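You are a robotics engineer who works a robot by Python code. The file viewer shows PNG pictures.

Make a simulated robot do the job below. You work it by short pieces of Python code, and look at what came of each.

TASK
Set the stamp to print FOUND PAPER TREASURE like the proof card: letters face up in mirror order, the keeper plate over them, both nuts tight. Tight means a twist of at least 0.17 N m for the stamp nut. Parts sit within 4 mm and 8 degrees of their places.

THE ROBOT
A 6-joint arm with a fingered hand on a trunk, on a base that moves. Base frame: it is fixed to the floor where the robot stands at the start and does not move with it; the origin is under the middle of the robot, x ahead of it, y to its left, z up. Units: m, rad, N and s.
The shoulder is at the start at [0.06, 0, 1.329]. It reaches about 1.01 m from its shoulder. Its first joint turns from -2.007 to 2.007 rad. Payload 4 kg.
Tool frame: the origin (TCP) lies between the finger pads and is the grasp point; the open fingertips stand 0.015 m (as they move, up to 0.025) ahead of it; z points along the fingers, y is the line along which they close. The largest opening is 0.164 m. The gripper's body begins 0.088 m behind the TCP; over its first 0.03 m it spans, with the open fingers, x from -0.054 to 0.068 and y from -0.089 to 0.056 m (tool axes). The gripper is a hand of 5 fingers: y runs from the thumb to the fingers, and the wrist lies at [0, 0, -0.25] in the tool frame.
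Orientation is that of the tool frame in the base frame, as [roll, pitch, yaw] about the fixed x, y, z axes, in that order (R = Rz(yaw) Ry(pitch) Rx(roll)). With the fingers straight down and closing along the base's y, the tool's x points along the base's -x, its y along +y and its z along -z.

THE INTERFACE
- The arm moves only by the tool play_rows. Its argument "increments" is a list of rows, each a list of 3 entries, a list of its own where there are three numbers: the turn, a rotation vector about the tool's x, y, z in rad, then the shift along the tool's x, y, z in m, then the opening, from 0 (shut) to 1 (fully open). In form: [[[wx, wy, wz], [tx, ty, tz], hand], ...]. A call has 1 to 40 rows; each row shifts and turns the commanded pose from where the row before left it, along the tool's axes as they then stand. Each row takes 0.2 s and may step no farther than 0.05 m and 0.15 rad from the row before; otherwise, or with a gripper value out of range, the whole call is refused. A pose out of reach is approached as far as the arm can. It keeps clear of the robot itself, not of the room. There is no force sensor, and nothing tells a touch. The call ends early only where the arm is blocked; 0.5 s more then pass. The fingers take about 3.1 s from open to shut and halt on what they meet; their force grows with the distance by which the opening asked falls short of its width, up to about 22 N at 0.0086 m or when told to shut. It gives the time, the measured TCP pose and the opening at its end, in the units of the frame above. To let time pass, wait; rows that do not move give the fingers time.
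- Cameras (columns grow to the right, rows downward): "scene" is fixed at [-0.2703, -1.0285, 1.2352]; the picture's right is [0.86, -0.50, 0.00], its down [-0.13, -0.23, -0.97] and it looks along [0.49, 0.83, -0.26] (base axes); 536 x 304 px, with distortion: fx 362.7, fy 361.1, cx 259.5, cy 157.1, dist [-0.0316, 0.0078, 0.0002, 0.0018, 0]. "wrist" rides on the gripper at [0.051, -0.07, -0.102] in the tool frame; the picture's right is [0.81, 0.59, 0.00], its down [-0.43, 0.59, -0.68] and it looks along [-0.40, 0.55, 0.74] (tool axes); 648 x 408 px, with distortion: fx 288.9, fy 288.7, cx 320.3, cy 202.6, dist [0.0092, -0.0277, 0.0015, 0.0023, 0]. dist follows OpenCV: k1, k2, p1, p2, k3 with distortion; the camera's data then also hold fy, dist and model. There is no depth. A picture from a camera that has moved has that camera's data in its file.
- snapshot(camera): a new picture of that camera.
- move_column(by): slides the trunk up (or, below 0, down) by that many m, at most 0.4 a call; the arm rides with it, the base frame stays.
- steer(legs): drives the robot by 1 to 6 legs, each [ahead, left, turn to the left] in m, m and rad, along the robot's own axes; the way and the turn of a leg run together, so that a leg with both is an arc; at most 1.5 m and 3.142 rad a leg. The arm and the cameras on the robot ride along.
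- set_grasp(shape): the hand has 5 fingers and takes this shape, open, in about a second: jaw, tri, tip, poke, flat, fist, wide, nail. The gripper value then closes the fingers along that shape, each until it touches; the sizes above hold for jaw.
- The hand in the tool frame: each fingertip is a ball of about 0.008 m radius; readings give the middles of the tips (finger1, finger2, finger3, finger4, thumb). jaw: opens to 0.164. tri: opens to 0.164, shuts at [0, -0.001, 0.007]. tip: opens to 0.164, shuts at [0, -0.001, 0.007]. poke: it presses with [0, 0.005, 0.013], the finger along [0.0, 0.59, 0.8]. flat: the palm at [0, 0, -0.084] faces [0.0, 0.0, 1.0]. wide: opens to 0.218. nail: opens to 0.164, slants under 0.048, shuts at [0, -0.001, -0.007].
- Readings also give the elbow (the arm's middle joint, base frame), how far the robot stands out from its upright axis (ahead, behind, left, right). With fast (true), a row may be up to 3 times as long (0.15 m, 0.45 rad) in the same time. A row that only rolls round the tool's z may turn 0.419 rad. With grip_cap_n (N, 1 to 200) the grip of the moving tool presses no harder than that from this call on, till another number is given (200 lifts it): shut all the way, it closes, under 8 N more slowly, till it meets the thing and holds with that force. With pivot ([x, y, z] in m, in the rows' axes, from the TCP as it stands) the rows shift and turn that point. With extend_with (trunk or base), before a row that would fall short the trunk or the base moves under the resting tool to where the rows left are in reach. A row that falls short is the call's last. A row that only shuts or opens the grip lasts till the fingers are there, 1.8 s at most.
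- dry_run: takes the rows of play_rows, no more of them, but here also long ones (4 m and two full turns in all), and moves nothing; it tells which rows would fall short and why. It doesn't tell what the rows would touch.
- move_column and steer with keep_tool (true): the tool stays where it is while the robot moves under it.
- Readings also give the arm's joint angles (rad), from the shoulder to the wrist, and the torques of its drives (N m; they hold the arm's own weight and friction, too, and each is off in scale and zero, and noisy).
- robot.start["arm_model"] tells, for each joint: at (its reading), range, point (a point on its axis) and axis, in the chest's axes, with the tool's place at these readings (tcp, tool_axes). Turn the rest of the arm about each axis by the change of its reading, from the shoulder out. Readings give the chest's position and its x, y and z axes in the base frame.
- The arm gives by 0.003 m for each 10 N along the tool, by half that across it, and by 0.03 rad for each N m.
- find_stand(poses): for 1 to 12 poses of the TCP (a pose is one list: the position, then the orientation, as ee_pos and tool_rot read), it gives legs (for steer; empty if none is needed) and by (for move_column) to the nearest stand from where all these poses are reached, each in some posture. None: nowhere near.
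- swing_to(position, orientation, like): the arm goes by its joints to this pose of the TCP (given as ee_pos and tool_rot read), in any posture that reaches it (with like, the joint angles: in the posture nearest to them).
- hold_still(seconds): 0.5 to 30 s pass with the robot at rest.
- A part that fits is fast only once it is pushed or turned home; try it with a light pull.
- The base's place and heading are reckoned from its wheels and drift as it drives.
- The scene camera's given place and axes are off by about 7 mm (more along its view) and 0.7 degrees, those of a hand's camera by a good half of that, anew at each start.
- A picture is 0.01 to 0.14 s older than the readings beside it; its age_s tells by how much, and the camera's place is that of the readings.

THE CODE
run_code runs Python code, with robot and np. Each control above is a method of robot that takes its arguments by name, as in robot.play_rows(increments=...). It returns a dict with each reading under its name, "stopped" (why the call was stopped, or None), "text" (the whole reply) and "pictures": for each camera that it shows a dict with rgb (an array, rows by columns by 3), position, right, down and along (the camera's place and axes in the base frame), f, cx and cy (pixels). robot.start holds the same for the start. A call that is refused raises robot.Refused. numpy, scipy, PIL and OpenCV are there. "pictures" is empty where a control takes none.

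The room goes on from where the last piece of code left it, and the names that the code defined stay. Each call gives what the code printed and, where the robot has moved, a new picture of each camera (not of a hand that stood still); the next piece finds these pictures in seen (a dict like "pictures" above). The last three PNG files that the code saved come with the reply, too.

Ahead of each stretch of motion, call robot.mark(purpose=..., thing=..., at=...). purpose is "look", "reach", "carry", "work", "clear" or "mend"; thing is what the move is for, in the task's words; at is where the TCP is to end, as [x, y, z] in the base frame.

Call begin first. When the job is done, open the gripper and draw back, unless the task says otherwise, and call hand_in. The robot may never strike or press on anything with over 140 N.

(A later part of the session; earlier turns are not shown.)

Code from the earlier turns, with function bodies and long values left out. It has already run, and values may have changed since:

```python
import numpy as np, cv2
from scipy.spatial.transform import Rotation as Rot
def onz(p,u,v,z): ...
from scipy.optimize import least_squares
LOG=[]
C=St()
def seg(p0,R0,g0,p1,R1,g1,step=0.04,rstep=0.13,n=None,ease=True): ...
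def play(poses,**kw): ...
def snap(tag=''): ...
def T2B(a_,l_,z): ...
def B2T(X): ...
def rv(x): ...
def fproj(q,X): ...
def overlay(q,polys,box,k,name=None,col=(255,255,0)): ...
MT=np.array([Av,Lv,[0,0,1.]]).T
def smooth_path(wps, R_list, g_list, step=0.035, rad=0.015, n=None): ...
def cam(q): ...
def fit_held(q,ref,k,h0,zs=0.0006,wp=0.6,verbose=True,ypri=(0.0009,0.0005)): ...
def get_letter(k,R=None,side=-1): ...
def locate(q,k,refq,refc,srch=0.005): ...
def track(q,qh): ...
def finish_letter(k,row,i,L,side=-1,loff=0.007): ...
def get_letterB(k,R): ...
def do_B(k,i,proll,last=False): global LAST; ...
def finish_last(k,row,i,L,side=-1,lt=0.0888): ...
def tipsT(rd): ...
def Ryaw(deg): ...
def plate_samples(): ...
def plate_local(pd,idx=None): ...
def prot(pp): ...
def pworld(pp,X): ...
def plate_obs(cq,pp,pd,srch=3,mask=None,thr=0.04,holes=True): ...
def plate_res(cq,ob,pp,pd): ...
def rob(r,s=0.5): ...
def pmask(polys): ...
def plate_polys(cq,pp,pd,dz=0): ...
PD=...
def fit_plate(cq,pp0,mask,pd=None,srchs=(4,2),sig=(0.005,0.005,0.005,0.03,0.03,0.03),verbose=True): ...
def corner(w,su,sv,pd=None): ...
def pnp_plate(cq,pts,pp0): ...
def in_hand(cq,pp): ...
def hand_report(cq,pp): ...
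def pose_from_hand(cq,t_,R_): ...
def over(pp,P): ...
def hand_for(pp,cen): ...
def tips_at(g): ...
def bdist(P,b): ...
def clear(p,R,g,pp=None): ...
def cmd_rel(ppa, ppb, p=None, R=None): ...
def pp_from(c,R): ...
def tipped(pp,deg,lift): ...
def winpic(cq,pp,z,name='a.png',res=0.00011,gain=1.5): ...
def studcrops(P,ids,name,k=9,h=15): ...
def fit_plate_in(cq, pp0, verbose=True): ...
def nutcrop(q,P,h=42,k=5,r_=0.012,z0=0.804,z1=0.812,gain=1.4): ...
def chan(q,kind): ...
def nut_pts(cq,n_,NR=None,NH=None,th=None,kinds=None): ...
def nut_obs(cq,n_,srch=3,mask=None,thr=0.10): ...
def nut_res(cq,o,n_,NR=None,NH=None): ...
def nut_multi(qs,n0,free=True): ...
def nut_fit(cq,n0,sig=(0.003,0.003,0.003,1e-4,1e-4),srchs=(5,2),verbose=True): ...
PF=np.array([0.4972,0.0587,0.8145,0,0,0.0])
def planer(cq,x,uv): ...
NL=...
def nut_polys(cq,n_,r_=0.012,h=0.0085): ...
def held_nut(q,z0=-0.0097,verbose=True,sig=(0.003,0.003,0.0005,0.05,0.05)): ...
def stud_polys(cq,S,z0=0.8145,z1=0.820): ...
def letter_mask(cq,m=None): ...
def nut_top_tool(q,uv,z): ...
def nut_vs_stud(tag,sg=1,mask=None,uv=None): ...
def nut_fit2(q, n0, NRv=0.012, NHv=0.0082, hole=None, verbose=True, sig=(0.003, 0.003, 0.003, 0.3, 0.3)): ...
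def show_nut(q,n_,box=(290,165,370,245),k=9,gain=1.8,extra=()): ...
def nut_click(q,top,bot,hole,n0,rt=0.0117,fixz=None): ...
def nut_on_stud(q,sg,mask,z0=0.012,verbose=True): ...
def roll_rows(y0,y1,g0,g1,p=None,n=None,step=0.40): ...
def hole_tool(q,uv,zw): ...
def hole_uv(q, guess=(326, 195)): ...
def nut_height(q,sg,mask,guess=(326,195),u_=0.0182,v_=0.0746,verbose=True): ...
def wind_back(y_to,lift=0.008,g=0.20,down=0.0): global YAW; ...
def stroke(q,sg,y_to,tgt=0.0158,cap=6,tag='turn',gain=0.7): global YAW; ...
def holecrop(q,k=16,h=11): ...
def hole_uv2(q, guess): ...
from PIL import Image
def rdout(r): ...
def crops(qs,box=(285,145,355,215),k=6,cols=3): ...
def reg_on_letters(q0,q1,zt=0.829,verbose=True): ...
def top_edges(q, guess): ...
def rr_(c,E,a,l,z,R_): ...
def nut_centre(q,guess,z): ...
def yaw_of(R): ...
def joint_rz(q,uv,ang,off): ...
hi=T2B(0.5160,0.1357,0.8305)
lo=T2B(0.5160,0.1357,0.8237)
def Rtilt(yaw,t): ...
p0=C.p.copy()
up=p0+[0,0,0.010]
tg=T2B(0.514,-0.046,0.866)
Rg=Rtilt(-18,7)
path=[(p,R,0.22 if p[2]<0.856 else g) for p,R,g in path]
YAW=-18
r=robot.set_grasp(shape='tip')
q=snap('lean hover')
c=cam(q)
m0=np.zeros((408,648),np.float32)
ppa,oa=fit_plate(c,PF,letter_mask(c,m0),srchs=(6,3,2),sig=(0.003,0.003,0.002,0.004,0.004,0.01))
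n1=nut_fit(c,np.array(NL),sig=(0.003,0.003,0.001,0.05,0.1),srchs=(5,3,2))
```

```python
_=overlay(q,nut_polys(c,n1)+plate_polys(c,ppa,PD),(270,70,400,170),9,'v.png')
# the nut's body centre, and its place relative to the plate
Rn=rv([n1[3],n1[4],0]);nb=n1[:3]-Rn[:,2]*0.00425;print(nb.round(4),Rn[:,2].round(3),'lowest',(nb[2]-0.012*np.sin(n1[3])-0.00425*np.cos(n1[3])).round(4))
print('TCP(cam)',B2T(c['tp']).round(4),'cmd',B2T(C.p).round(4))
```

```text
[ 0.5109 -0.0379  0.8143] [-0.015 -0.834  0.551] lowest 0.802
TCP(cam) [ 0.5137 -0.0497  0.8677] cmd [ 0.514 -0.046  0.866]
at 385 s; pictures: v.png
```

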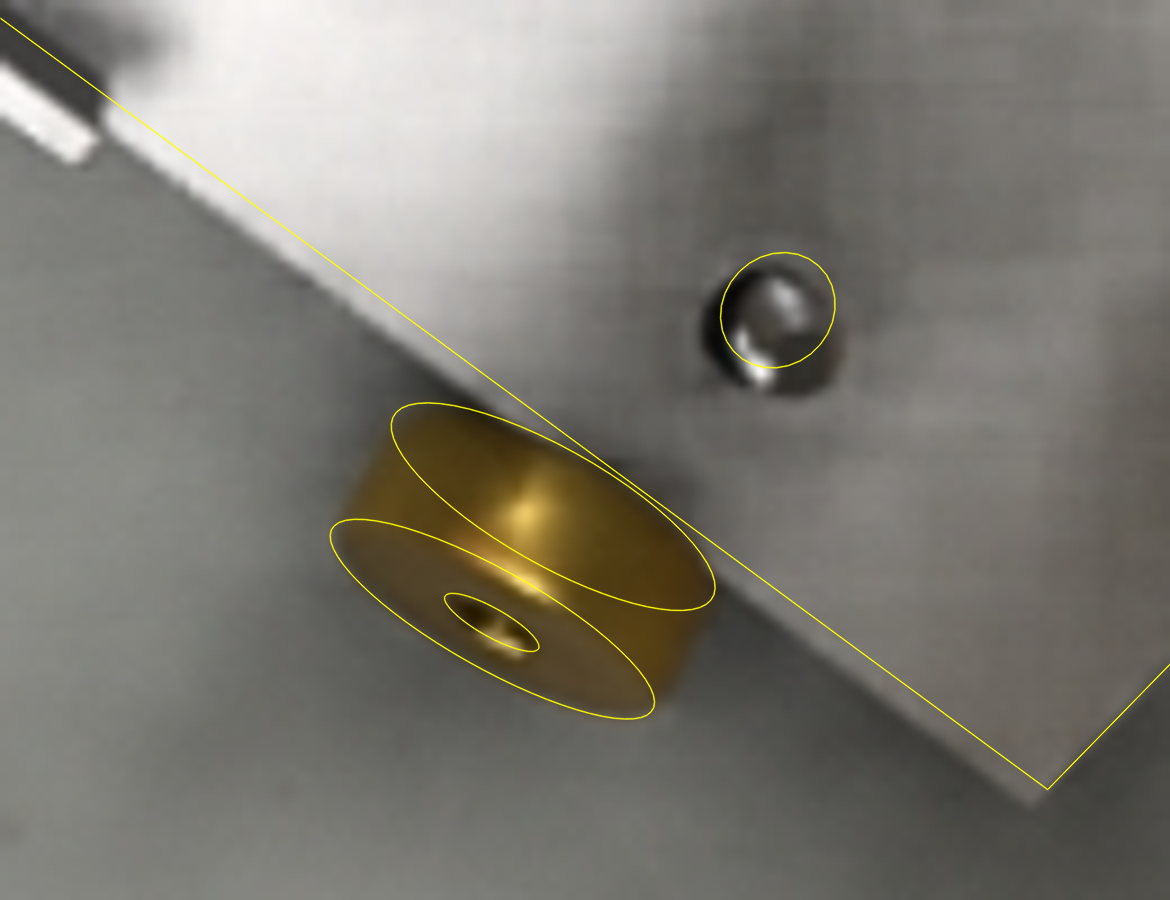

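```python
Rg=Rtilt(-18,7)
def tcp_for_chord(P,R,r_=0.0192):
    s_,c_=np.sin(np.radians(36)),np.cos(np.radians(36))
    mid=0.5*(np.array([r_*s_,r_*c_,0.007])+np.array([0,-r_,0.007]));return P-R@mid
PIN=T2B(0.5117,-0.0400,0.8130)
want=tcp_for_chord(PIN,Rg);print(B2T(want).round(4))
off=c['tp']-C.p;print('arm offset',B2T(off).round(4))
tg=want-off+T2B(0,-0.0015,0.023)
robot.mark(purpose='mend',thing='fallen stamp nut',at=[float(x) for x in tg])
n=14;u=np.arange(1,n+1)/n;s=u**2*(3-2*u);s=s**1.5
path=[(C.p+(tg-C.p)*s[i],Rg,1.0+(0.18-1.0)*min(1,(i+1)/13)) for i in range(n)]
for p,R,g in path[5::2]: print(B2T(p+off).round(3),round(g,2),clear(p+off,R,g+0.08))
r=play(path,grip_cap_n=1.5);rdout(r);q=snap('lean near')
```

```text
[ 0.5117 -0.0467  0.8192]
arm offset [-0.0003 -0.0037  0.0017]
[ 0.513 -0.049  0.861] 0.62 f1:mid 50.8,far 51.0 | f2:stamp 42.5,spares 46.8 | f3:rail 24.1,board 36.4 | f4:board 52.7,table 53.1 | th:near 30.1,stamp 37.4
[ 0.513 -0.049  0.856] 0.5 f1:mid 45.1,far 45.4 | f2:stamp 33.0,table 43.3 | f3:rail 27.2,board 33.9 | f4:table 47.4,board 47.6 | th:near 27.6,stamp 31.3
[ 0.512 -0.049  0.849] 0.37 f1:mid 38.8,far 39.4 | f2:stamp 25.0,table 36.6 | f3:table 30.5,board 33.2 | f4:table 41.1,board 42.1 | th:stamp 25.0,near 26.3
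[ 0.512 -0.048  0.844] 0.24 f1:mid 33.7,far 34.5 | f2:stamp 20.2,table 31.2 | f3:table 26.5,board 35.7 | f4:table 36.0,board 37.9 | th:stamp 20.2,near 27.6
[ 0.512 -0.048  0.842] 0.18 f1:mid 31.7,far 32.5 | f2:stamp 18.4,table 28.9 | f3:table 24.9,board 37.9 | f4:table 33.9,board 36.2 | th:stamp 18.4,table 28.9
390.8 None rot [-1.8  7.5  5.8] pos [-1.2 -1.4 -0.6] z 0.84 
   ang [ 108.2   35.3  -35.  -107.8  178.8] r [117.4  21.8  24.6 115.9  23.2] tz [-10.1   6.2   5.6 -10.1   6.4] 
   tq [0.16, -15.38, 1.8, -5.21, 0.12, 0.04, 0.16] q7 -0.084
at 391 s; pictures: scene, wrist
```

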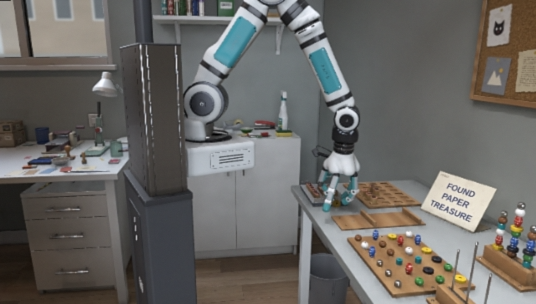

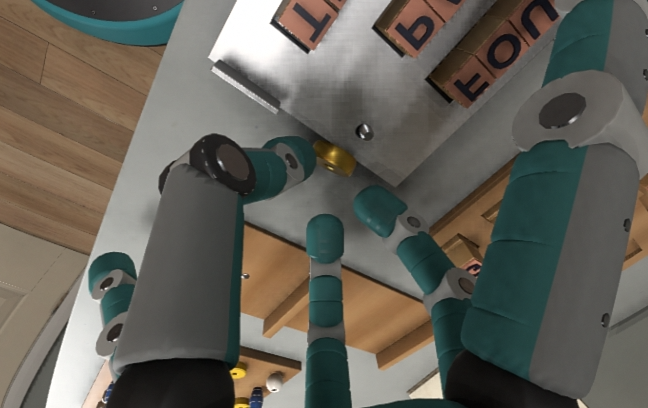

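```python
c=cam(q)
m0=np.zeros((408,648),np.float32)
cv2.fillPoly(m0,[np.array([[150,140],[320,128],[320,200],[250,210],[240,408],[80,408]]),np.array([[548,0],[648,0],[648,408],[350,408],[348,182],[400,185],[460,250],[505,100]])],1);cv2.circle(m0,(335,158),26,1,-1)
PF2=np.array([0.4968,0.058,0.8150,0,0,np.radians(-1.1)])
ppa,oa=fit_plate(c,PF2,letter_mask(c,m0),srchs=(7,4,2),sig=(0.003,0.003,0.002,0.004,0.004,0.004))
zt=ppa[2]-0.0145
def lean_fit(c,n0,zt,mask=None):
    n_=n0.copy()
    for srch in(6,3,2):
        o=nut_obs(c,n_,srch,mask)
        f=lambda x:np.r_[rob(nut_res(c,o,x)),(x-n0)/[0.004,0.004,0.004,0.06,0.1],(x[2]-0.012*np.sin(x[3])-0.0085*np.cos(x[3])-zt)/1e-4]
        n_=least_squares(f,n_,x_scale=1e-3).x
    Rn=rv([n_[3],n_[4],0]);nb=n_[:3]-Rn[:,2]*0.00425;print('body',nb.round(4),'tilt',np.degrees(n_[3:]).round(1),'n',len(o['th']));return n_,nb
mk=np.zeros((408,648),np.float32);cv2.circle(mk,(290,160),28,1,-1)
n2,nb=lean_fit(c,np.r_[0.5117,-0.0418,0.8152,n1[3],0],zt,mk)
print('plate end',B2T(pworld(ppa,np.array([[0.0155,-PD[5],0]]))[0]).round(4),'TCP',B2T(c['tp']).round(4),'cmd',B2T(C.p).round(4))
_=overlay(q,nut_polys(c,n2)+plate_polys(c,ppa,PD),(200,20,480,210),4,'v.png')
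```

```text
plate [0.4965 0.0585 0.8146] tilt deg [-0.14  0.06] yaw -1.24 n 113 med 0.11
body [ 0.5107 -0.0373  0.8124] tilt [55.9 -1. ] n 54
plate end [ 0.5101 -0.0298  0.8148] TCP [ 0.5114 -0.0465  0.8397] cmd [ 0.512  -0.0445  0.8406]
at 391 s; pictures: v.png
```

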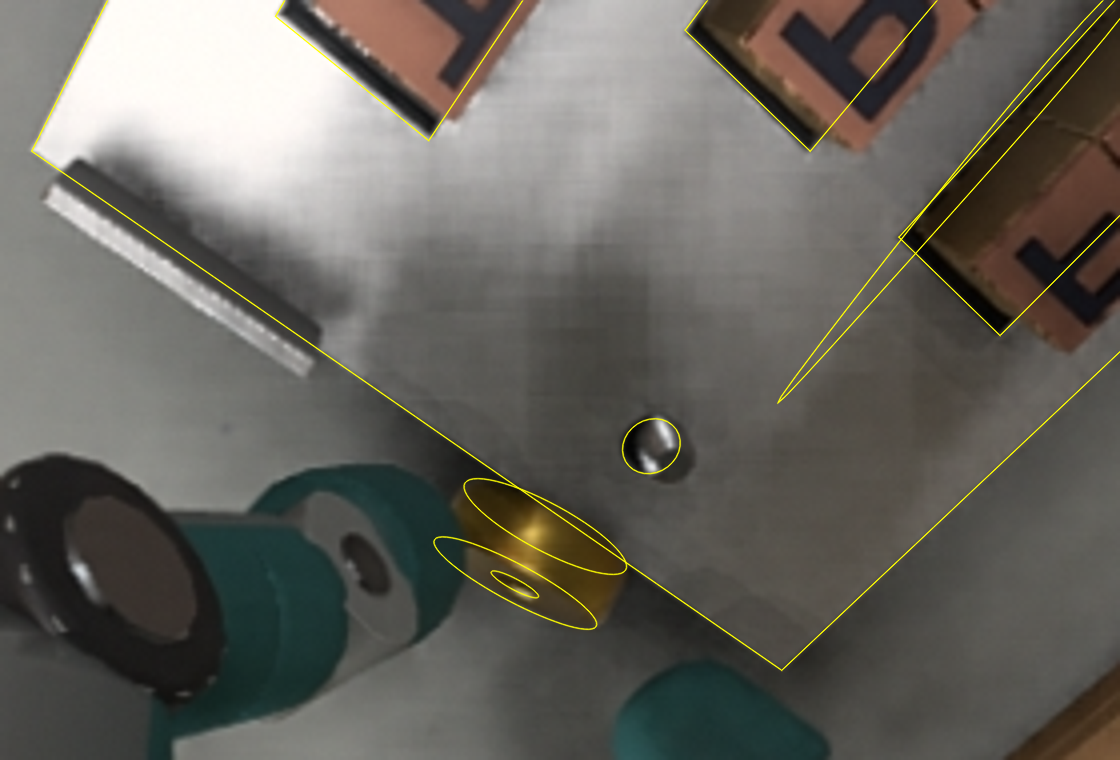

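```python
tg=C.p+T2B(-0.0007,-0.0005,-0.0205)
robot.mark(purpose='mend',thing='fallen stamp nut',at=[float(x) for x in tg])
r=play(seg(C.p,C.R,0.18,tg,C.R,0.18,n=5));rdout(r);q=snap('lean around')
c=cam(q)
m0=np.zeros((408,648),np.float32)
cv2.fillPoly(m0,[np.array([[150,140],[320,128],[320,200],[250,210],[240,408],[80,408]]),np.array([[548,0],[648,0],[648,408],[350,408],[348,182],[400,185],[460,250],[505,100]])],1);cv2.circle(m0,(340,190),30,1,-1)
ppb,oa=fit_plate(c,ppa,letter_mask(c,m0),srchs=(7,4,2),sig=(0.003,0.003,0.002,0.003,0.003,0.003))
d=ppb[:3]-ppa[:3];n3=n2+np.r_[d,0,0]
ft=np.array(r['fingertips']);W=B2T((c['tR']@ft.T).T+c['tp'])-d;print('TCP',(B2T(c['tp'])-d).round(4));print(W.round(4))
t=np.linspace(0,2*np.pi,30)
_=overlay(q,nut_polys(c,n3)+plate_polys(c,ppb,PD),(230,100,450,260),5,'v.png')
```

```text
392.2 None rot [-2.7  9.5  4.9] pos [-1.8 -2.8  0.2] z 0.8203 
   ang [ 108.1   35.3  -36.5 -108.3  180.3] r [116.3  21.8  24.  118.4  22.5] tz [ -9.6   6.2   7.5 -11.4   6.6] 
   tq [0.2, -15.8, 1.75, -4.58, 0.14, -0.06, 0.15] q7 -0.112
plate [0.4968 0.0576 0.8149] tilt deg [-0.17  0.04] yaw -1.26 n 95 med 0.14
TCP [ 0.5101 -0.0473  0.8196]
[[ 0.5095  0.0671  0.8427]
 [ 0.5309 -0.04    0.8141]
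 [ 0.5241 -0.0658  0.8098]
 [ 0.4405 -0.1437  0.8202]
 [ 0.4886 -0.0398  0.814 ]]
at 392 s; pictures: scene, wrist, v.png
```

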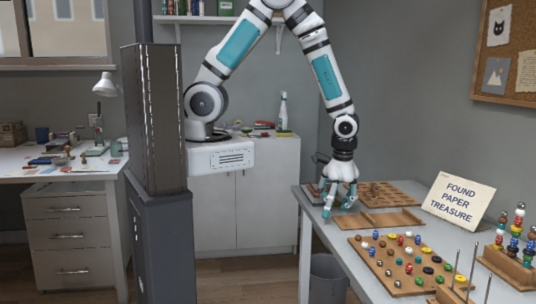

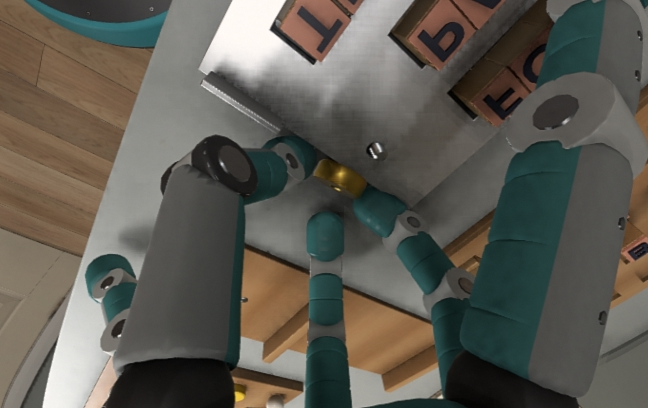

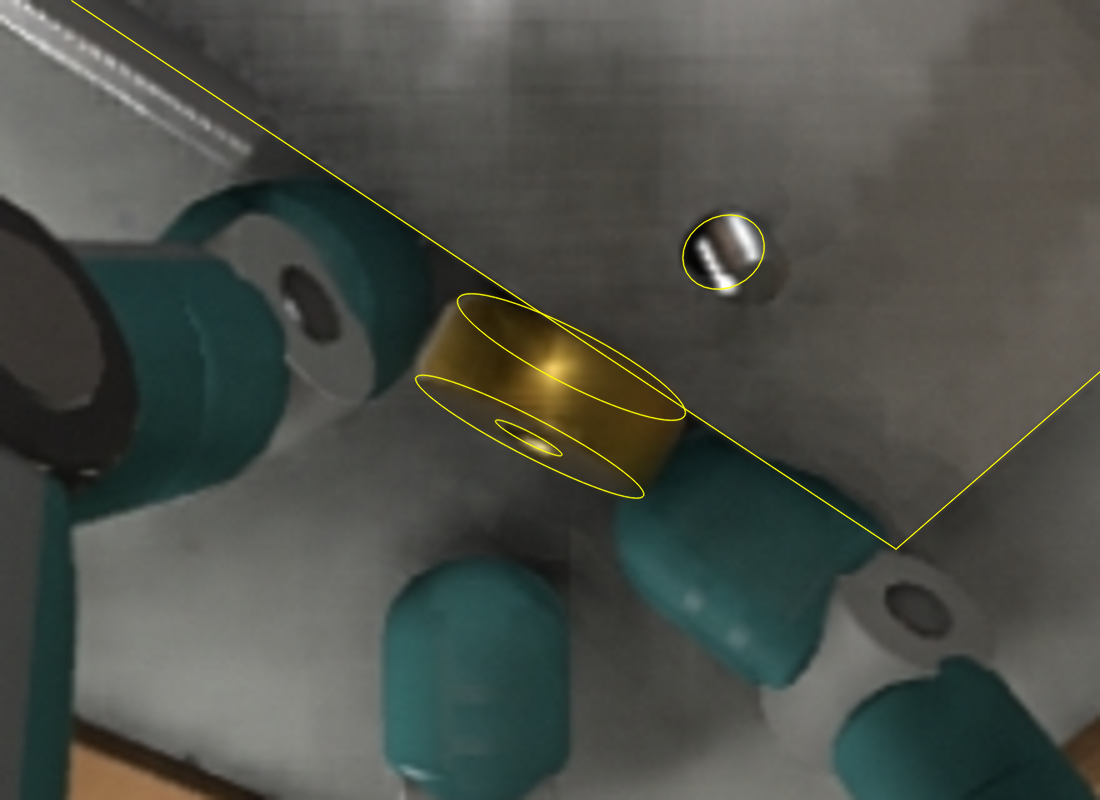

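```python
tg=C.p+T2B(0.0007,0.0012,-0.0008)
robot.mark(purpose='mend',thing='fallen stamp nut',at=[float(x) for x in tg])
r=play([(C.p+(tg-C.p)*0.6,C.R,0.16),(tg,C.R,0.135),(tg,C.R,0.105),(tg,C.R,0.105),(tg,C.R,0.105)],grip_cap_n=1.5);rdout(r);print(r['opening']);q=snap('lean pinched')
c=cam(q)
ppb,oa=fit_plate(c,ppa,letter_mask(c,m0),srchs=(7,4,2),sig=(0.003,0.003,0.002,0.003,0.003,0.003))
d=ppb[:3]-ppa[:3];n3=n2+np.r_[d,0,0]
ft=np.array(r['fingertips']);W=B2T((c['tR']@ft.T).T+c['tp'])-d;print('TCP',(B2T(c['tp'])-d).round(4));print(W.round(4))
_=overlay(q,nut_polys(c,n3)+plate_polys(c,ppb,PD),(230,100,450,260),5,'v.png')
```

```text
394.3 None rot [-1.7  6.1  6.7] pos [-0.7 -3.4 -0.2] z 0.8191 
   ang [ 107.5   35.2  -36.3 -107.6  180. ] r [113.2  19.6  17.4 114.7  17.4] tz [-5.4  6.5  5.7 -7.2  5.8] 
   tq [0.15, -15.83, 1.83, -4.78, 0.08, -0.03, 0.15] q7 -0.108
0.0218
plate [0.4966 0.0577 0.8145] tilt deg [-0.13 -0.  ] yaw -1.19 n 93 med 0.16
TCP [ 0.5116 -0.0463  0.8193]
[[ 0.5118  0.0654  0.838 ]
 [ 0.5303 -0.0397  0.8134]
 [ 0.5218 -0.0596  0.8119]
 [ 0.4455 -0.1402  0.8159]
 [ 0.495  -0.0404  0.8143]]
at 394 s; pictures: scene, wrist, v.png
```

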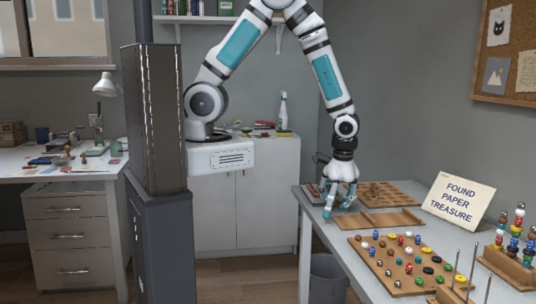

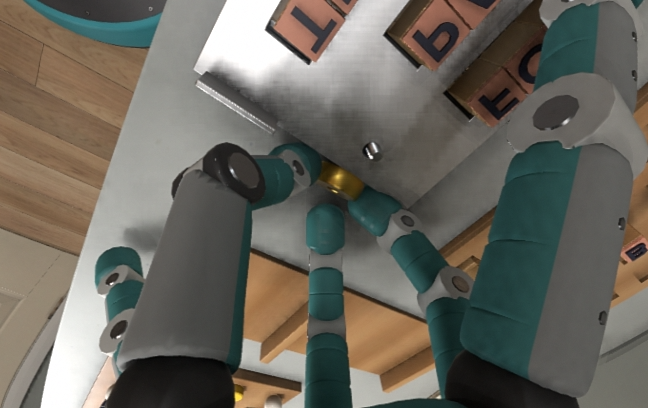

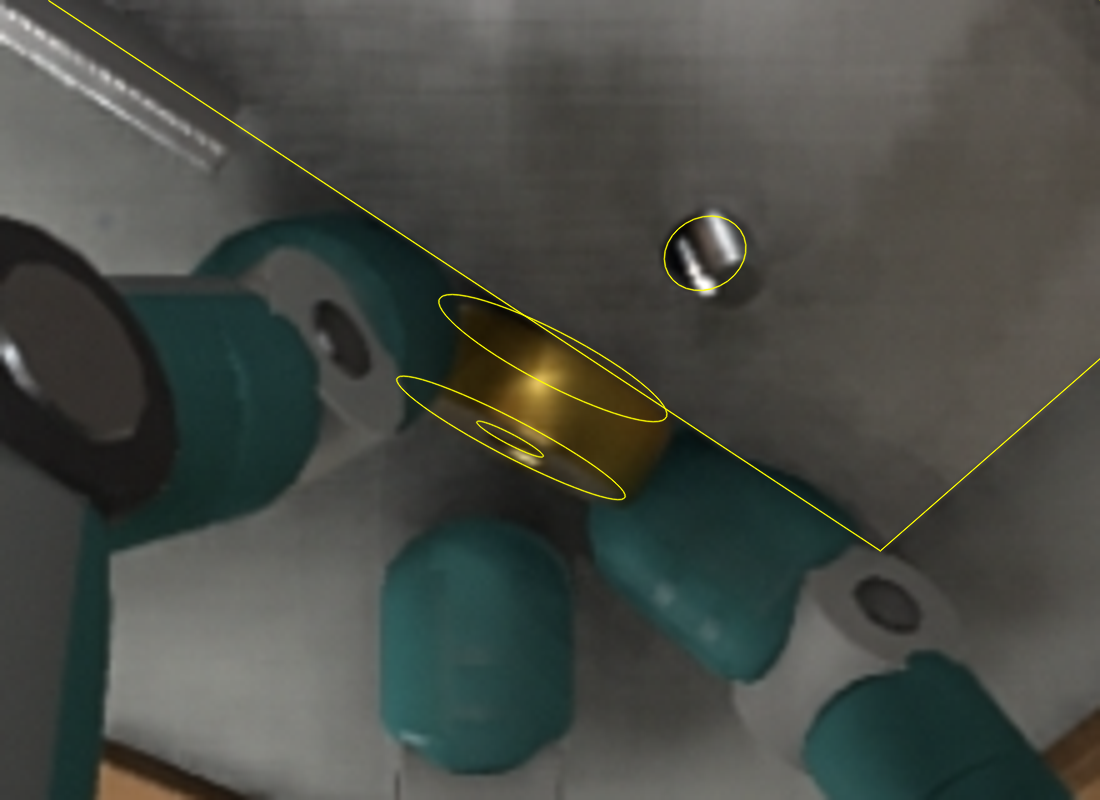

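```python
qh=[x for x in LOG if x['tag']=='lean hover'][-1];ch=cam(qh)
for nm,uv,z in [('board corner near',(215.7,177.7),0.8053),('board corner far',(444,291),0.8053),('rail end top a',(321.5,235),0.8195),('rail end top b',(330,245),0.8195),('rail foot',(324,233.5),0.8053),('tray corner top',(402.5,222.5),0.8105),('tray corner foot',(401.5,217),0.800),('plate corner',(385,159),0.8145)]:
    print(nm,B2T(onz(ch,*uv,z+0.0005)).round(4))
_=overlay(qh,[fproj(ch,np.array([T2B(a_,l_,z_) for a_,l_ in[(b[0][0],b[1][0]),(b[0][1],b[1][0]),(b[0][1],b[1][1]),(b[0][0],b[1][1]),(b[0][0],b[1][0])]])) for b,z_ in[(((0.468,0.71),(-0.199,-0.11)),0.8058),(((0.561,0.568),(-0.199,-0.11)),0.820),(((0.605,0.70),(-0.064,0.0)),0.811)]],(200,140,480,350),4,'v.png')
```

```text
board corner near [ 0.4711 -0.1089  0.8058]
board corner far [ 0.711  -0.1079  0.8058]
rail end top a [ 0.5537 -0.1025  0.82  ]
rail end top b [ 0.5653 -0.1074  0.82  ]
rail foot [ 0.5632 -0.1104  0.8058]
tray corner top [ 0.604  -0.0646  0.811 ]
tray corner foot [ 0.6084 -0.0656  0.8005]
plate corner [ 0.5516 -0.0312  0.815 ]
at 394 s; pictures: v.png
```

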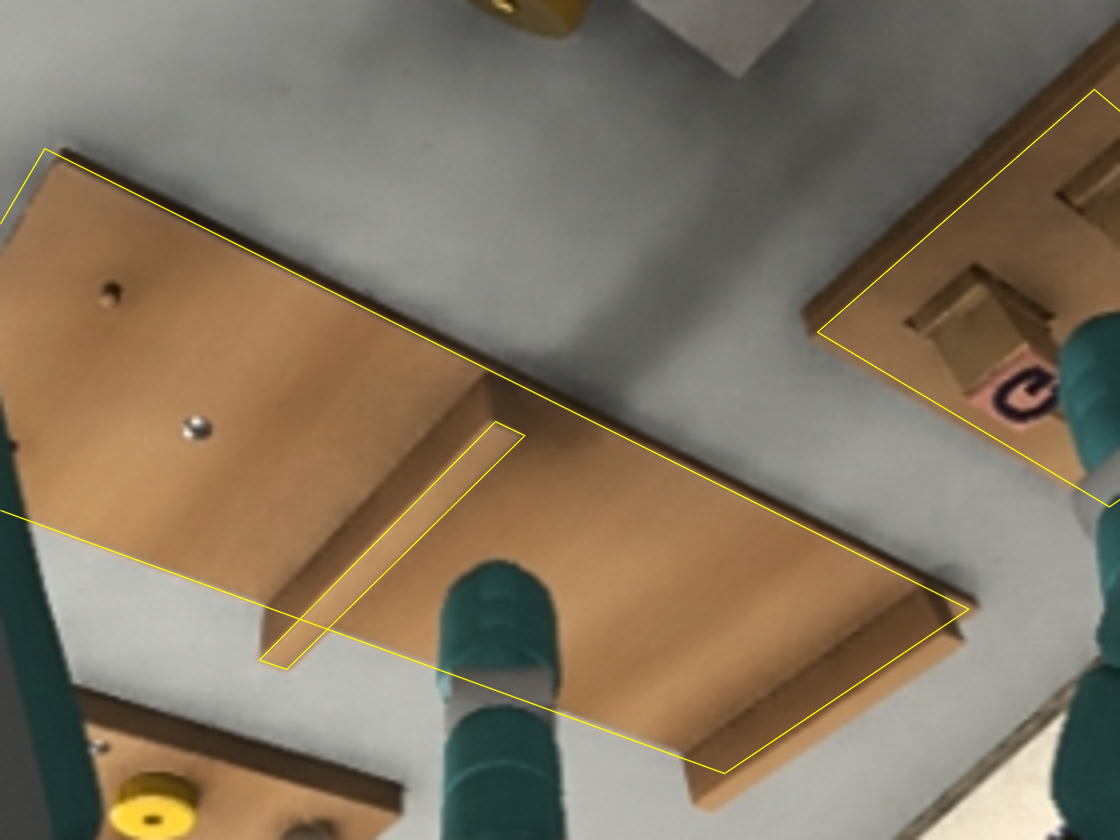

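```python
OB={'tray':((0.604,0.78),(-0.0655,0.16),(0.79,0.8105)),'spares':((0.623,0.68),(-0.052,0.105),(0.79,0.8295)),'stamp':((0.440,0.5535),(-0.0305,0.147),(0.79,0.8145)),'tab':((0.4425,0.4745),(-0.0295,-0.027),(0.79,0.827)),
'near':((0.455,0.472),(-0.0035,0.121),(0.79,0.829)),'mid':((0.489,0.505),(0.0195,0.098),(0.79,0.829)),'far':((0.522,0.5385),(0.0195,0.098),(0.79,0.829)),
'board':((0.469,0.712),(-0.2,-0.109),(0.79,0.8053)),'rail':((0.561,0.569),(-0.2,-0.109),(0.79,0.8195)),'peg':((0.486,0.492),(-0.171,-0.127),(0.79,0.810))}
def nail_spheres(rt):
    S=[];names=[]
    for nm,an in(('f2',36),('f3',-36),('th',180)):
        e=np.array([np.sin(np.radians(an)),np.cos(np.radians(an)),0])
        for (r0,z0,R0_),(r1,z1,R1_) in(((rt,-0.008,0.0065),(rt+0.021,-0.0145,0.0085)),((rt+0.021,-0.0145,0.0085),(rt+0.041,-0.041,0.009))):
            for t in np.linspace(0,1,6): S.append(np.r_[e*(r0+(r1-r0)*t)+[0,0,z0+(z1-z0)*t],R0_+(R1_-R0_)*t]);names.append(nm)
    for nm,sx in(('f1',1),('f4',-1)):
        for x,y,z in((0.113,-0.037,-0.011),(0.108,-0.035,-0.007)): S.append([sx*x,y,z,0.0088]);names.append(nm)
    return np.array(S),names
def boxd(P,b):
    lo=np.array([x[0] for x in b]);hi=np.array([x[1] for x in b]);d=np.maximum(lo-P,P-hi);return np.linalg.norm(np.maximum(d,0),axis=1)+np.minimum(d.max(1),0)
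def nail_clear(P,R,rt,obs=OB,full=False):
    S,names=nail_spheres(rt);W=B2T(S[:,:3]@R.T)+P
    D=np.array([boxd(W,b)-S[:,3] for b in obs.values()])
    if not full: return D.min()
    ks=list(obs);return {n:(ks[np.unravel_index(D[:,[i for i,x in enumerate(names) if x==n]].argmin(),(len(ks),names.count(n)))[0]],round(1000*D[:,[i for i,x in enumerate(names) if x==n]].min(),1)) for n in dict.fromkeys(names)}
best=[]
for yw in range(-60,-14,2):
    R=Ryaw(yw)
    b=max((nail_clear(np.array([a_,l_,0.7995]),R,0.0236),a_,l_) for a_ in np.arange(0.51,0.56,0.002) for l_ in np.arange(-0.080,-0.058,0.002))
    print(yw,np.round(b,4),nail_clear(np.array([b[1],b[2],0.7995]),R,0.0236,full=True))
```

```text
-60 [-0.0025  0.518  -0.078 ] {'f2': ('rail', np.float64(2.2)), 'f3': ('board', np.float64(-2.5)), 'th': ('stamp', np.float64(-1.4)), 'f1': ('tray', np.float64(-2.2)), 'f4': ('board', np.float64(53.7))}
-58 [-0.0024  0.52   -0.076 ] {'f2': ('rail', np.float64(5.5)), 'f3': ('board', np.float64(-2.4)), 'th': ('stamp', np.float64(-2.2)), 'f1': ('tray', np.float64(-1.0)), 'f4': ('board', np.float64(50.6))}
-56 [-0.0024  0.524  -0.076 ] {'f2': ('rail', np.float64(7.8)), 'f3': ('board', np.float64(-2.4)), 'th': ('stamp', np.float64(-1.5)), 'f1': ('tray', np.float64(-1.8)), 'f4': ('board', np.float64(45.3))}
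-54 [-0.0022  0.526  -0.074 ] {'f2': ('rail', np.float64(11.6)), 'f3': ('board', np.float64(-1.6)), 'th': ('stamp', np.float64(-2.2)), 'f1': ('tray', np.float64(-0.5)), 'f4': ('board', np.float64(42.2))}
-52 [-0.0016  0.53   -0.074 ] {'f2': ('rail', np.float64(14.3)), 'f3': ('board', np.float64(-1.6)), 'th': ('stamp', np.float64(-1.5)), 'f1': ('tray', np.float64(-1.1)), 'f4': ('board', np.float64(36.9))}
-50 [-0.0016  0.534  -0.074 ] {'f2': ('rail', np.float64(17.1)), 'f3': ('board', np.float64(-1.6)), 'th': ('stamp', np.float64(-0.7)), 'f1': ('tray', np.float64(-1.6)), 'f4': ('board', np.float64(31.4))}
-48 [-0.0015  0.536  -0.072 ] {'f2': ('tray', np.float64(19.2)), 'f3': ('board', np.float64(-1.5)), 'th': ('stamp', np.float64(-1.4)), 'f1': ('tray', np.float64(-0.0)), 'f4': ('board', np.float64(27.9))}
-46 [-0.0015  0.54   -0.072 ] {'f2': ('tray', np.float64(15.1)), 'f3': ('board', np.float64(-1.5)), 'th': ('stamp', np.float64(-0.5)), 'f1': ('tray', np.float64(-0.4)), 'f4': ('board', np.float64(22.2))}
-44 [-0.0011  0.544  -0.07  ] {'f2': ('tray', np.float64(10.0)), 'f3': ('board', np.float64(-0.7)), 'th': ('stamp', np.float64(-1.1)), 'f1': ('tray', np.float64(-0.7)), 'f4': ('board', np.float64(16.4))}
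-42 [-0.0007  0.542  -0.07  ] {'f2': ('tray', np.float64(10.3)), 'f3': ('board', np.float64(-0.7)), 'th': ('stamp', np.float64(-0.1)), 'f1': ('tray', np.float64(5.1)), 'f4': ('board', np.float64(16.5))}
-40 [-0.0007  0.54   -0.07  ] {'f2': ('tray', np.float64(10.9)), 'f3': ('board', np.float64(-0.7)), 'th': ('stamp', np.float64(1.0)), 'f1': ('tray', np.float64(10.9)), 'f4': ('board', np.float64(16.5))}
-38 [-0.0004  0.538  -0.068 ] {'f2': ('tray', np.float64(11.3)), 'f3': ('board', np.float64(-0.4)), 'th': ('stamp', np.float64(0.4)), 'f1': ('stamp', np.float64(14.6)), 'f4': ('board', np.float64(16.3))}
-36 [-0.0002  0.536  -0.066 ] {'f2': ('tray', np.float64(12.2)), 'f3': ('board', np.float64(0.2)), 'th': ('stamp', np.float64(-0.2)), 'f1': ('stamp', np.float64(8.9)), 'f4': ('board', np.float64(16.0))}
-34 [ 0.0003  0.534  -0.066 ] {'f2': ('tray', np.float64(13.7)), 'f3': ('board', np.float64(0.3)), 'th': ('stamp', np.float64(1.0)), 'f1': ('stamp', np.float64(3.1)), 'f4': ('board', np.float64(15.6))}
-32 [-0.0008  0.534  -0.064 ] {'f2': ('tray', np.float64(13.8)), 'f3': ('rail', np.float64(0.2)), 'th': ('stamp', np.float64(0.5)), 'f1': ('stamp', np.float64(-0.8)), 'f4': ('board', np.float64(13.1))}
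-30 [-0.0026  0.536  -0.06  ] {'f2': ('tray', np.float64(12.4)), 'f3': ('rail', np.float64(-2.4)), 'th': ('stamp', np.float64(-1.5)), 'f1': ('stamp', np.float64(-2.6)), 'f4': ('board', np.float64(8.6))}
-28 [-0.0033  0.544  -0.06  ] {'f2': ('tray', np.float64(6.2)), 'f3': ('rail', np.float64(-3.3)), 'th': ('stamp', np.float64(-0.4)), 'f1': ('stamp', np.float64(1.5)), 'f4': ('board', np.float64(-2.1))}
-26 [-0.0044  0.542  -0.06  ] {'f2': ('tray', np.float64(8.1)), 'f3': ('rail', np.float64(-3.0)), 'th': ('stamp', np.float64(0.9)), 'f1': ('stamp', np.float64(-4.4)), 'f4': ('board', np.float64(-2.9))}
-24 [-0.0073  0.544  -0.06  ] {'f2': ('tray', np.float64(6.7)), 'f3': ('rail', np.float64(-2.4)), 'th': ('stamp', np.float64(2.3)), 'f1': ('stamp', np.float64(-6.3)), 'f4': ('board', np.float64(-7.3))}
-22 [-0.0076  0.556  -0.06  ] {'f2': ('tray', np.float64(-2.6)), 'f3': ('board', np.float64(5.7)), 'th': ('stamp', np.float64(3.7)), 'f1': ('stamp', np.float64(1.7)), 'f4': ('board', np.float64(-7.6))}
-20 [-0.0076  0.554  -0.06  ] {'f2': ('tray', np.float64(-0.6)), 'f3': ('board', np.float64(6.3)), 'th': ('stamp', np.float64(5.1)), 'f1': ('stamp', np.float64(-4.4)), 'f4': ('board', np.float64(-7.6))}
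-18 [-0.0076  0.56   -0.078 ] {'f2': ('tray', np.float64(-4.7)), 'f3': ('board', np.float64(-1.4)), 'th': ('stamp', np.float64(24.1)), 'f1': ('stamp', np.float64(-2.6)), 'f4': ('board', np.float64(-7.6))}
-16 [-0.0076  0.56   -0.06  ] {'f2': ('tray', np.float64(-4.4)), 'f3': ('board', np.float64(7.9)), 'th': ('stamp', np.float64(8.2)), 'f1': ('stamp', np.float64(-6.7)), 'f4': ('board', np.float64(-7.6))}
at 394 s; pictures: none, as the robot has not moved
```

```python
for nm,uv,z in [('peg1 top',(227.5,214.5),0.809),('peg1 foot',(227.5,212),0.8053),('pin',(249,246.5),0.8065),('peg2',(203.5,251.5),0.809)]:
    print(nm,B2T(onz(ch,*uv,z+0.0005)).round(4))
OB2=dict(OB);OB2.pop('board');OB2.pop('peg')
OB2['peg1']=((0.487,0.4925),(-0.1325,-0.127),(0.79,0.812));OB2['peg2']=((0.487,0.4925),(-0.171,-0.165),(0.79,0.812));OB2['pin']=((0.514,0.520),(-0.151,-0.145),(0.79,0.809))
res=[]
for yw in range(-90,31,6):
    R=Ryaw(yw);L=[]
    for a_ in np.arange(0.50,0.545,0.002):
        for l_ in np.arange(-0.132,-0.119,0.002):
            P=np.array([a_,l_,0.8048]);dn=min(boxd(P[None]+[0,0,0.003],OB2[k])[0]-0.012 for k in('peg1','pin','rail'))
            L.append((min(dn,nail_clear(P,R,0.0245,OB2),(-0.109-l_)-0.010),a_,l_))
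    b=max(L);print(yw,np.round(b,4),{k:(v[0],float(v[1])) for k,v in nail_clear(np.array([b[1],b[2],0.8048]),R,0.0245,OB2,full=True).items()})
```

```text
peg1 top [ 0.4907 -0.1306  0.8095]
peg1 foot [ 0.4904 -0.1316  0.8058]
pin [ 0.5199 -0.1538  0.807 ]
peg2 [ 0.4916 -0.1754  0.8095]
-90 [ 0.0015  0.522  -0.122 ] {'f2': ('rail', 2.5), 'f3': ('peg2', 1.5), 'th': ('stamp', 30.8), 'f1': ('tray', 11.4), 'f4': ('stamp', 53.4)}
-84 [ 0.0007  0.52   -0.122 ] {'f2': ('rail', 0.8), 'f3': ('peg2', 0.9), 'th': ('stamp', 31.1), 'f1': ('tray', 0.7), 'f4': ('stamp', 65.9)}
-78 [-0.0002  0.516  -0.132 ] {'f2': ('rail', 1.1), 'f3': ('peg2', 0.7), 'th': ('peg1', 19.9), 'f1': ('tray', -0.2), 'f4': ('peg1', 75.4)}
-72 [-0.001  0.502 -0.12 ] {'f2': ('pin', 4.0), 'f3': ('peg2', -1.0), 'th': ('peg1', 23.9), 'f1': ('tray', -0.8), 'f4': ('peg1', 90.0)}
-66 [ 0.0006  0.508  -0.12  ] {'f2': ('rail', 2.7), 'f3': ('peg2', 1.0), 'th': ('peg1', 23.4), 'f1': ('tray', 0.6), 'f4': ('peg1', 83.1)}
-60 [ 0.0024  0.506  -0.122 ] {'f2': ('rail', 2.4), 'f3': ('peg2', 2.9), 'th': ('peg1', 19.8), 'f1': ('tray', 10.6), 'f4': ('peg1', 84.2)}
-54 [ 0.001  0.504 -0.12 ] {'f2': ('rail', 2.6), 'f3': ('pin', 4.2), 'th': ('peg1', 20.3), 'f1': ('stamp', 8.5), 'f4': ('peg2', 82.7)}
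-48 [-0.0003  0.506  -0.12  ] {'f2': ('rail', -0.3), 'f3': ('pin', 0.2), 'th': ('peg1', 18.7), 'f1': ('stamp', 0.5), 'f4': ('peg2', 75.9)}
-42 [-0.0048  0.512  -0.12  ] {'f2': ('rail', -4.8), 'f3': ('pin', -2.6), 'th': ('peg1', 16.9), 'f1': ('stamp', -4.0), 'f4': ('peg2', 64.7)}
-36 [-0.007  0.544 -0.12 ] {'f2': ('rail', -7.0), 'f3': ('rail', -5.6), 'th': ('peg1', 28.5), 'f1': ('tray', 15.3), 'f4': ('peg2', 29.4)}
-30 [-0.0087  0.544  -0.12  ] {'f2': ('rail', -7.1), 'f3': ('rail', -8.7), 'th': ('peg1', 24.3), 'f1': ('stamp', 5.4), 'f4': ('peg2', 28.2)}
-24 [-0.0096  0.544  -0.12  ] {'f2': ('rail', -7.5), 'f3': ('rail', -9.6), 'th': ('peg1', 19.8), 'f1': ('stamp', -6.3), 'f4': ('peg2', 29.6)}
-18 [-0.0115  0.544  -0.12  ] {'f2': ('rail', -8.2), 'f3': ('rail', -10.5), 'th': ('peg1', 15.3), 'f1': ('stamp', -11.5), 'f4': ('peg2', 33.2)}
-12 [-0.0115  0.544  -0.12  ] {'f2': ('rail', -7.5), 'f3': ('rail', -10.3), 'th': ('peg1', 10.8), 'f1': ('stamp', -11.5), 'f4': ('peg2', 38.6)}
-6 [-0.0115  0.544  -0.12  ] {'f2': ('rail', -5.2), 'f3': ('rail', -10.6), 'th': ('peg1', 6.7), 'f1': ('stamp', -11.5), 'f4': ('peg2', 44.2)}
0 [-0.0115  0.544  -0.12  ] {'f2': ('rail', -3.1), 'f3': ('rail', -9.3), 'th': ('peg1', 3.3), 'f1': ('stamp', -11.5), 'f4': ('rail', 50.3)}
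6 [-0.011  0.544 -0.132] {'f2': ('rail', -10.6), 'f3': ('rail', -10.3), 'th': ('peg1', 2.0), 'f1': ('stamp', -11.0), 'f4': ('rail', 50.3)}
12 [-0.0075  0.5    -0.132 ] {'f2': ('peg1', 20.8), 'f3': ('pin', -1.1), 'th': ('peg1', 5.4), 'f1': ('stamp', -7.5), 'f4': ('peg2', 65.1)}
18 [-0.0005  0.504  -0.132 ] {'f2': ('peg1', 23.4), 'f3': ('rail', 2.6), 'th': ('peg1', 3.0), 'f1': ('stamp', -0.5), 'f4': ('rail', 64.1)}
24 [-0.0002  0.502  -0.12  ] {'f2': ('peg1', 29.1), 'f3': ('rail', 3.1), 'th': ('peg1', 0.9), 'f1': ('stamp', 6.0), 'f4': ('rail', 48.6)}
30 [-0.0002  0.502  -0.12  ] {'f2': ('peg1', 28.8), 'f3': ('rail', 2.4), 'th': ('peg1', -0.2), 'f1': ('stamp', 17.3), 'f4': ('rail', 38.2)}
at 394 s; pictures: none, as the robot has not moved
```

```python
OB3=dict(OB2);OB3['pin']=((0.516,0.523),(-0.157,-0.146),(0.79,0.809));OB3['peg2']=((0.487,0.4945),(-0.178,-0.165),(0.79,0.812))
OB3['pin2']=((0.653,0.662),(-0.171,-0.160),(0.79,0.809));OB3['rail2']=((0.690,0.70),(-0.2,-0.109),(0.79,0.8195));OB3['card']=((0.76,0.9),(-0.3,0.1),(0.79,0.95));OB3['beads']=((0.44,0.8),(-0.5,-0.254),(0.79,0.835));OB3['spares']=((0.623,0.75),(-0.052,0.15),(0.79,0.8295))
for yw in range(-114,-35,6):
    R=Ryaw(yw);L=[]
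    for a_ in np.arange(0.60,0.65,0.003):
        for l_ in np.arange(-0.18,-0.119,0.003):
            P=np.array([a_,l_,0.8048]);dn=min(boxd(P[None]+[0,0,0.003],OB3[k])[0]-0.012 for k in('pin2','rail'))
            L.append((min(dn,nail_clear(P,R,0.0252,OB3),(-0.109-l_)-0.012,(l_+0.199)-0.014),a_,l_))
    b=max(L);print(yw,np.round(b,4),{k:(v[0],float(v[1])) for k,v in nail_clear(np.array([b[1],b[2],0.8048]),R,0.0252,OB3,full=True).items()})
def nail_clear2(P,R,rt,adv,obs):
    S,names=nail_spheres(rt)
    for i,n in enumerate(names):
        if n in('f1','f4'): S[i,:3]=[np.sign(S[i,0])*(0.113-0.016*adv),-0.037+0.005*adv,-0.011+0.012*adv]
    W=B2T(S[:,:3]@R.T)+P;D=np.array([boxd(W,b)-S[:,3] for b in obs.values()]);ks=list(obs);out={}
    for n in dict.fromkeys(names):
        d=D[:,[i for i,x in enumerate(names) if x==n]].min(1);out[n]=(ks[d.argmin()],float(round(1000*d.min(),1)))
    return out
OB4=dict(OB3);OB4['board']=OB['board'];OB4['near']=((0.456,0.472),(-0.0035,0.121),(0.79,0.829))
for adv in(0.4,0.7,1.0):
    for yw in(-56,-50,-46,-42,-38,-34): print(adv,yw,nail_clear2(np.array([0.5143,-0.0158,0.8185]),Ryaw(yw),0.018,adv,OB4))
```

```text
-114 [ 0.0059  0.627  -0.129 ] {'f2': ('pin2', 11.1), 'f3': ('rail', 6.5), 'th': ('tray', 14.0), 'f1': ('card', 5.9), 'f4': ('stamp', 10.0)}
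-108 [ 0.008  0.624 -0.177] {'f2': ('beads', 8.7), 'f3': ('rail', 8.0), 'th': ('pin2', 16.1), 'f1': ('card', 8.3), 'f4': ('rail', 20.1)}
-102 [ 0.009  0.624 -0.144] {'f2': ('pin2', 9.7), 'f3': ('rail', 9.3), 'th': ('spares', 22.8), 'f1': ('card', 9.0), 'f4': ('rail', 32.7)}
-96 [ 0.0121  0.621  -0.171 ] {'f2': ('beads', 18.8), 'f3': ('rail', 12.2), 'th': ('pin2', 26.3), 'f1': ('card', 14.0), 'f4': ('peg1', 12.1)}
-90 [ 0.0104  0.624  -0.159 ] {'f2': ('pin2', 10.4), 'f3': ('rail', 16.8), 'th': ('pin2', 32.8), 'f1': ('card', 14.2), 'f4': ('peg1', 10.7)}
-84 [ 0.0071  0.609  -0.132 ] {'f2': ('pin2', 8.2), 'f3': ('rail', 7.1), 'th': ('tray', 13.2), 'f1': ('tray', 9.9), 'f4': ('peg1', 10.5)}
-78 [ 0.0054  0.615  -0.159 ] {'f2': ('pin2', 10.6), 'f3': ('rail', 17.9), 'th': ('rail', 27.3), 'f1': ('rail2', 6.1), 'f4': ('pin', 5.4)}
-72 [ 0.0082  0.63   -0.174 ] {'f2': ('rail2', 11.4), 'f3': ('beads', 11.2), 'th': ('pin2', 26.1), 'f1': ('rail2', 13.2), 'f4': ('peg2', 8.2)}
-66 [ 0.008  0.63  -0.174] {'f2': ('rail2', 8.0), 'f3': ('beads', 9.7), 'th': ('pin2', 28.2), 'f1': ('rail2', 9.3), 'f4': ('peg2', 10.6)}
-60 [ 0.009  0.615 -0.171] {'f2': ('pin2', 9.5), 'f3': ('beads', 11.3), 'th': ('rail', 12.9), 'f1': ('tray', 9.0), 'f4': ('peg2', 9.5)}
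-54 [ 0.0063  0.627  -0.177 ] {'f2': ('rail2', 6.8), 'f3': ('beads', 6.3), 'th': ('rail', 19.4), 'f1': ('tray', 7.2), 'f4': ('beads', 31.7)}
-48 [ 0.0038  0.627  -0.18  ] {'f2': ('rail2', 5.7), 'f3': ('beads', 4.4), 'th': ('rail', 15.4), 'f1': ('tray', 3.8), 'f4': ('beads', 17.1)}
-42 [-0.001  0.633 -0.18 ] {'f2': ('rail2', 0.1), 'f3': ('beads', 5.2), 'th': ('rail', 17.2), 'f1': ('tray', -1.0), 'f4': ('beads', 6.0)}
-36 [-0.0045  0.639  -0.18  ] {'f2': ('rail2', -3.7), 'f3': ('beads', 6.4), 'th': ('rail', 19.0), 'f1': ('tray', -3.3), 'f4': ('beads', -4.5)}
0.4 -56 {'f2': ('stamp', 5.5), 'f3': ('stamp', 5.9), 'th': ('mid', -3.5), 'f1': ('tray', 16.5), 'f4': ('stamp', 29.8)}
0.4 -50 {'f2': ('stamp', 5.5), 'f3': ('stamp', 5.9), 'th': ('mid', -1.8), 'f1': ('stamp', 13.6), 'f4': ('stamp', 32.7)}
0.4 -46 {'f2': ('stamp', 5.5), 'f3': ('stamp', 5.9), 'th': ('mid', -0.0), 'f1': ('stamp', 7.9), 'f4': ('stamp', 35.7)}
0.4 -42 {'f2': ('stamp', 5.5), 'f3': ('stamp', 5.8), 'th': ('mid', 2.2), 'f1': ('stamp', 3.1), 'f4': ('stamp', 39.4)}
0.4 -38 {'f2': ('stamp', 5.5), 'f3': ('stamp', 5.8), 'th': ('near', 3.7), 'f1': ('stamp', 1.4), 'f4': ('stamp', 43.6)}
0.4 -34 {'f2': ('stamp', 5.5), 'f3': ('stamp', 5.7), 'th': ('near', 2.2), 'f1': ('far', -2.4), 'f4': ('board', 44.6)}
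0.7 -56 {'f2': ('stamp', 5.5), 'f3': ('stamp', 5.9), 'th': ('mid', -3.5), 'f1': ('tray', 17.5), 'f4': ('stamp', 24.1)}
0.7 -50 {'f2': ('stamp', 5.5), 'f3': ('stamp', 5.9), 'th': ('mid', -1.8), 'f1': ('stamp', 9.7), 'f4': ('stamp', 27.4)}
0.7 -46 {'f2': ('stamp', 5.5), 'f3': ('stamp', 5.9), 'th': ('mid', -0.0), 'f1': ('stamp', 3.8), 'f4': ('stamp', 30.6)}
0.7 -42 {'f2': ('stamp', 5.5), 'f3': ('stamp', 5.8), 'th': ('mid', 2.2), 'f1': ('stamp', -1.1), 'f4': ('stamp', 34.5)}
0.7 -38 {'f2': ('stamp', 5.5), 'f3': ('stamp', 5.8), 'th': ('near', 3.7), 'f1': ('stamp', -2.2), 'f4': ('stamp', 38.9)}
0.7 -34 {'f2': ('stamp', 5.5), 'f3': ('stamp', 5.7), 'th': ('near', 2.2), 'f1': ('far', -3.8), 'f4': ('board', 41.8)}
1.0 -56 {'f2': ('stamp', 5.5), 'f3': ('stamp', 5.9), 'th': ('mid', -3.5), 'f1': ('stamp', 14.7), 'f4': ('stamp', 18.7)}
1.0 -50 {'f2': ('stamp', 5.5), 'f3': ('stamp', 5.9), 'th': ('mid', -1.8), 'f1': ('stamp', 6.0), 'f4': ('stamp', 22.3)}
1.0 -46 {'f2': ('stamp', 5.5), 'f3': ('stamp', 5.9), 'th': ('mid', -0.0), 'f1': ('stamp', 0.1), 'f4': ('stamp', 25.9)}
1.0 -42 {'f2': ('stamp', 5.5), 'f3': ('stamp', 5.8), 'th': ('mid', 2.2), 'f1': ('stamp', -5.2), 'f4': ('stamp', 30.1)}
1.0 -38 {'f2': ('stamp', 5.5), 'f3': ('stamp', 5.8), 'th': ('near', 3.7), 'f1': ('stamp', -5.8), 'f4': ('stamp', 34.7)}
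1.0 -34 {'f2': ('stamp', 5.5), 'f3': ('stamp', 5.7), 'th': ('near', 2.2), 'f1': ('stamp', -5.8), 'f4': ('stamp', 39.6)}
at 394 s; pictures: none, as the robot has not moved
```

```python
tg=C.p+T2B(0.0,-0.003,0.008)
robot.mark(purpose='mend',thing='fallen stamp nut',at=[float(x) for x in T2B(0.612,-0.137,0.822)])
r=play([(C.p+T2B(0,-0.0003,0.002),C.R,0.105),(C.p+T2B(0,-0.0015,0.005),C.R,0.105),(tg,C.R,0.105)],grip_cap_n=2);rdout(r);q=snap('lean lifted')
qp=[x for x in LOG if x['tag']=='lean pinched'][-1]
crops([qp,q],box=(280,140,400,230),k=5,cols=2)
```

```text
395.3 None rot [-0.5  9.   7.1] pos [-0.1 -2.   0.3] z 0.8276 
   ang [ 107.8   35.2  -36.8 -108.4  180. ] r [110.1  19.6  15.9 111.9  17.4] tz [-5.6  6.5  6.  -6.   5.8] 
   tq [-0.13, -15.27, 1.72, -5.42, 0.05, 0.02, 0.21] q7 -0.105
at 395 s; pictures: scene, wrist, v.png
```

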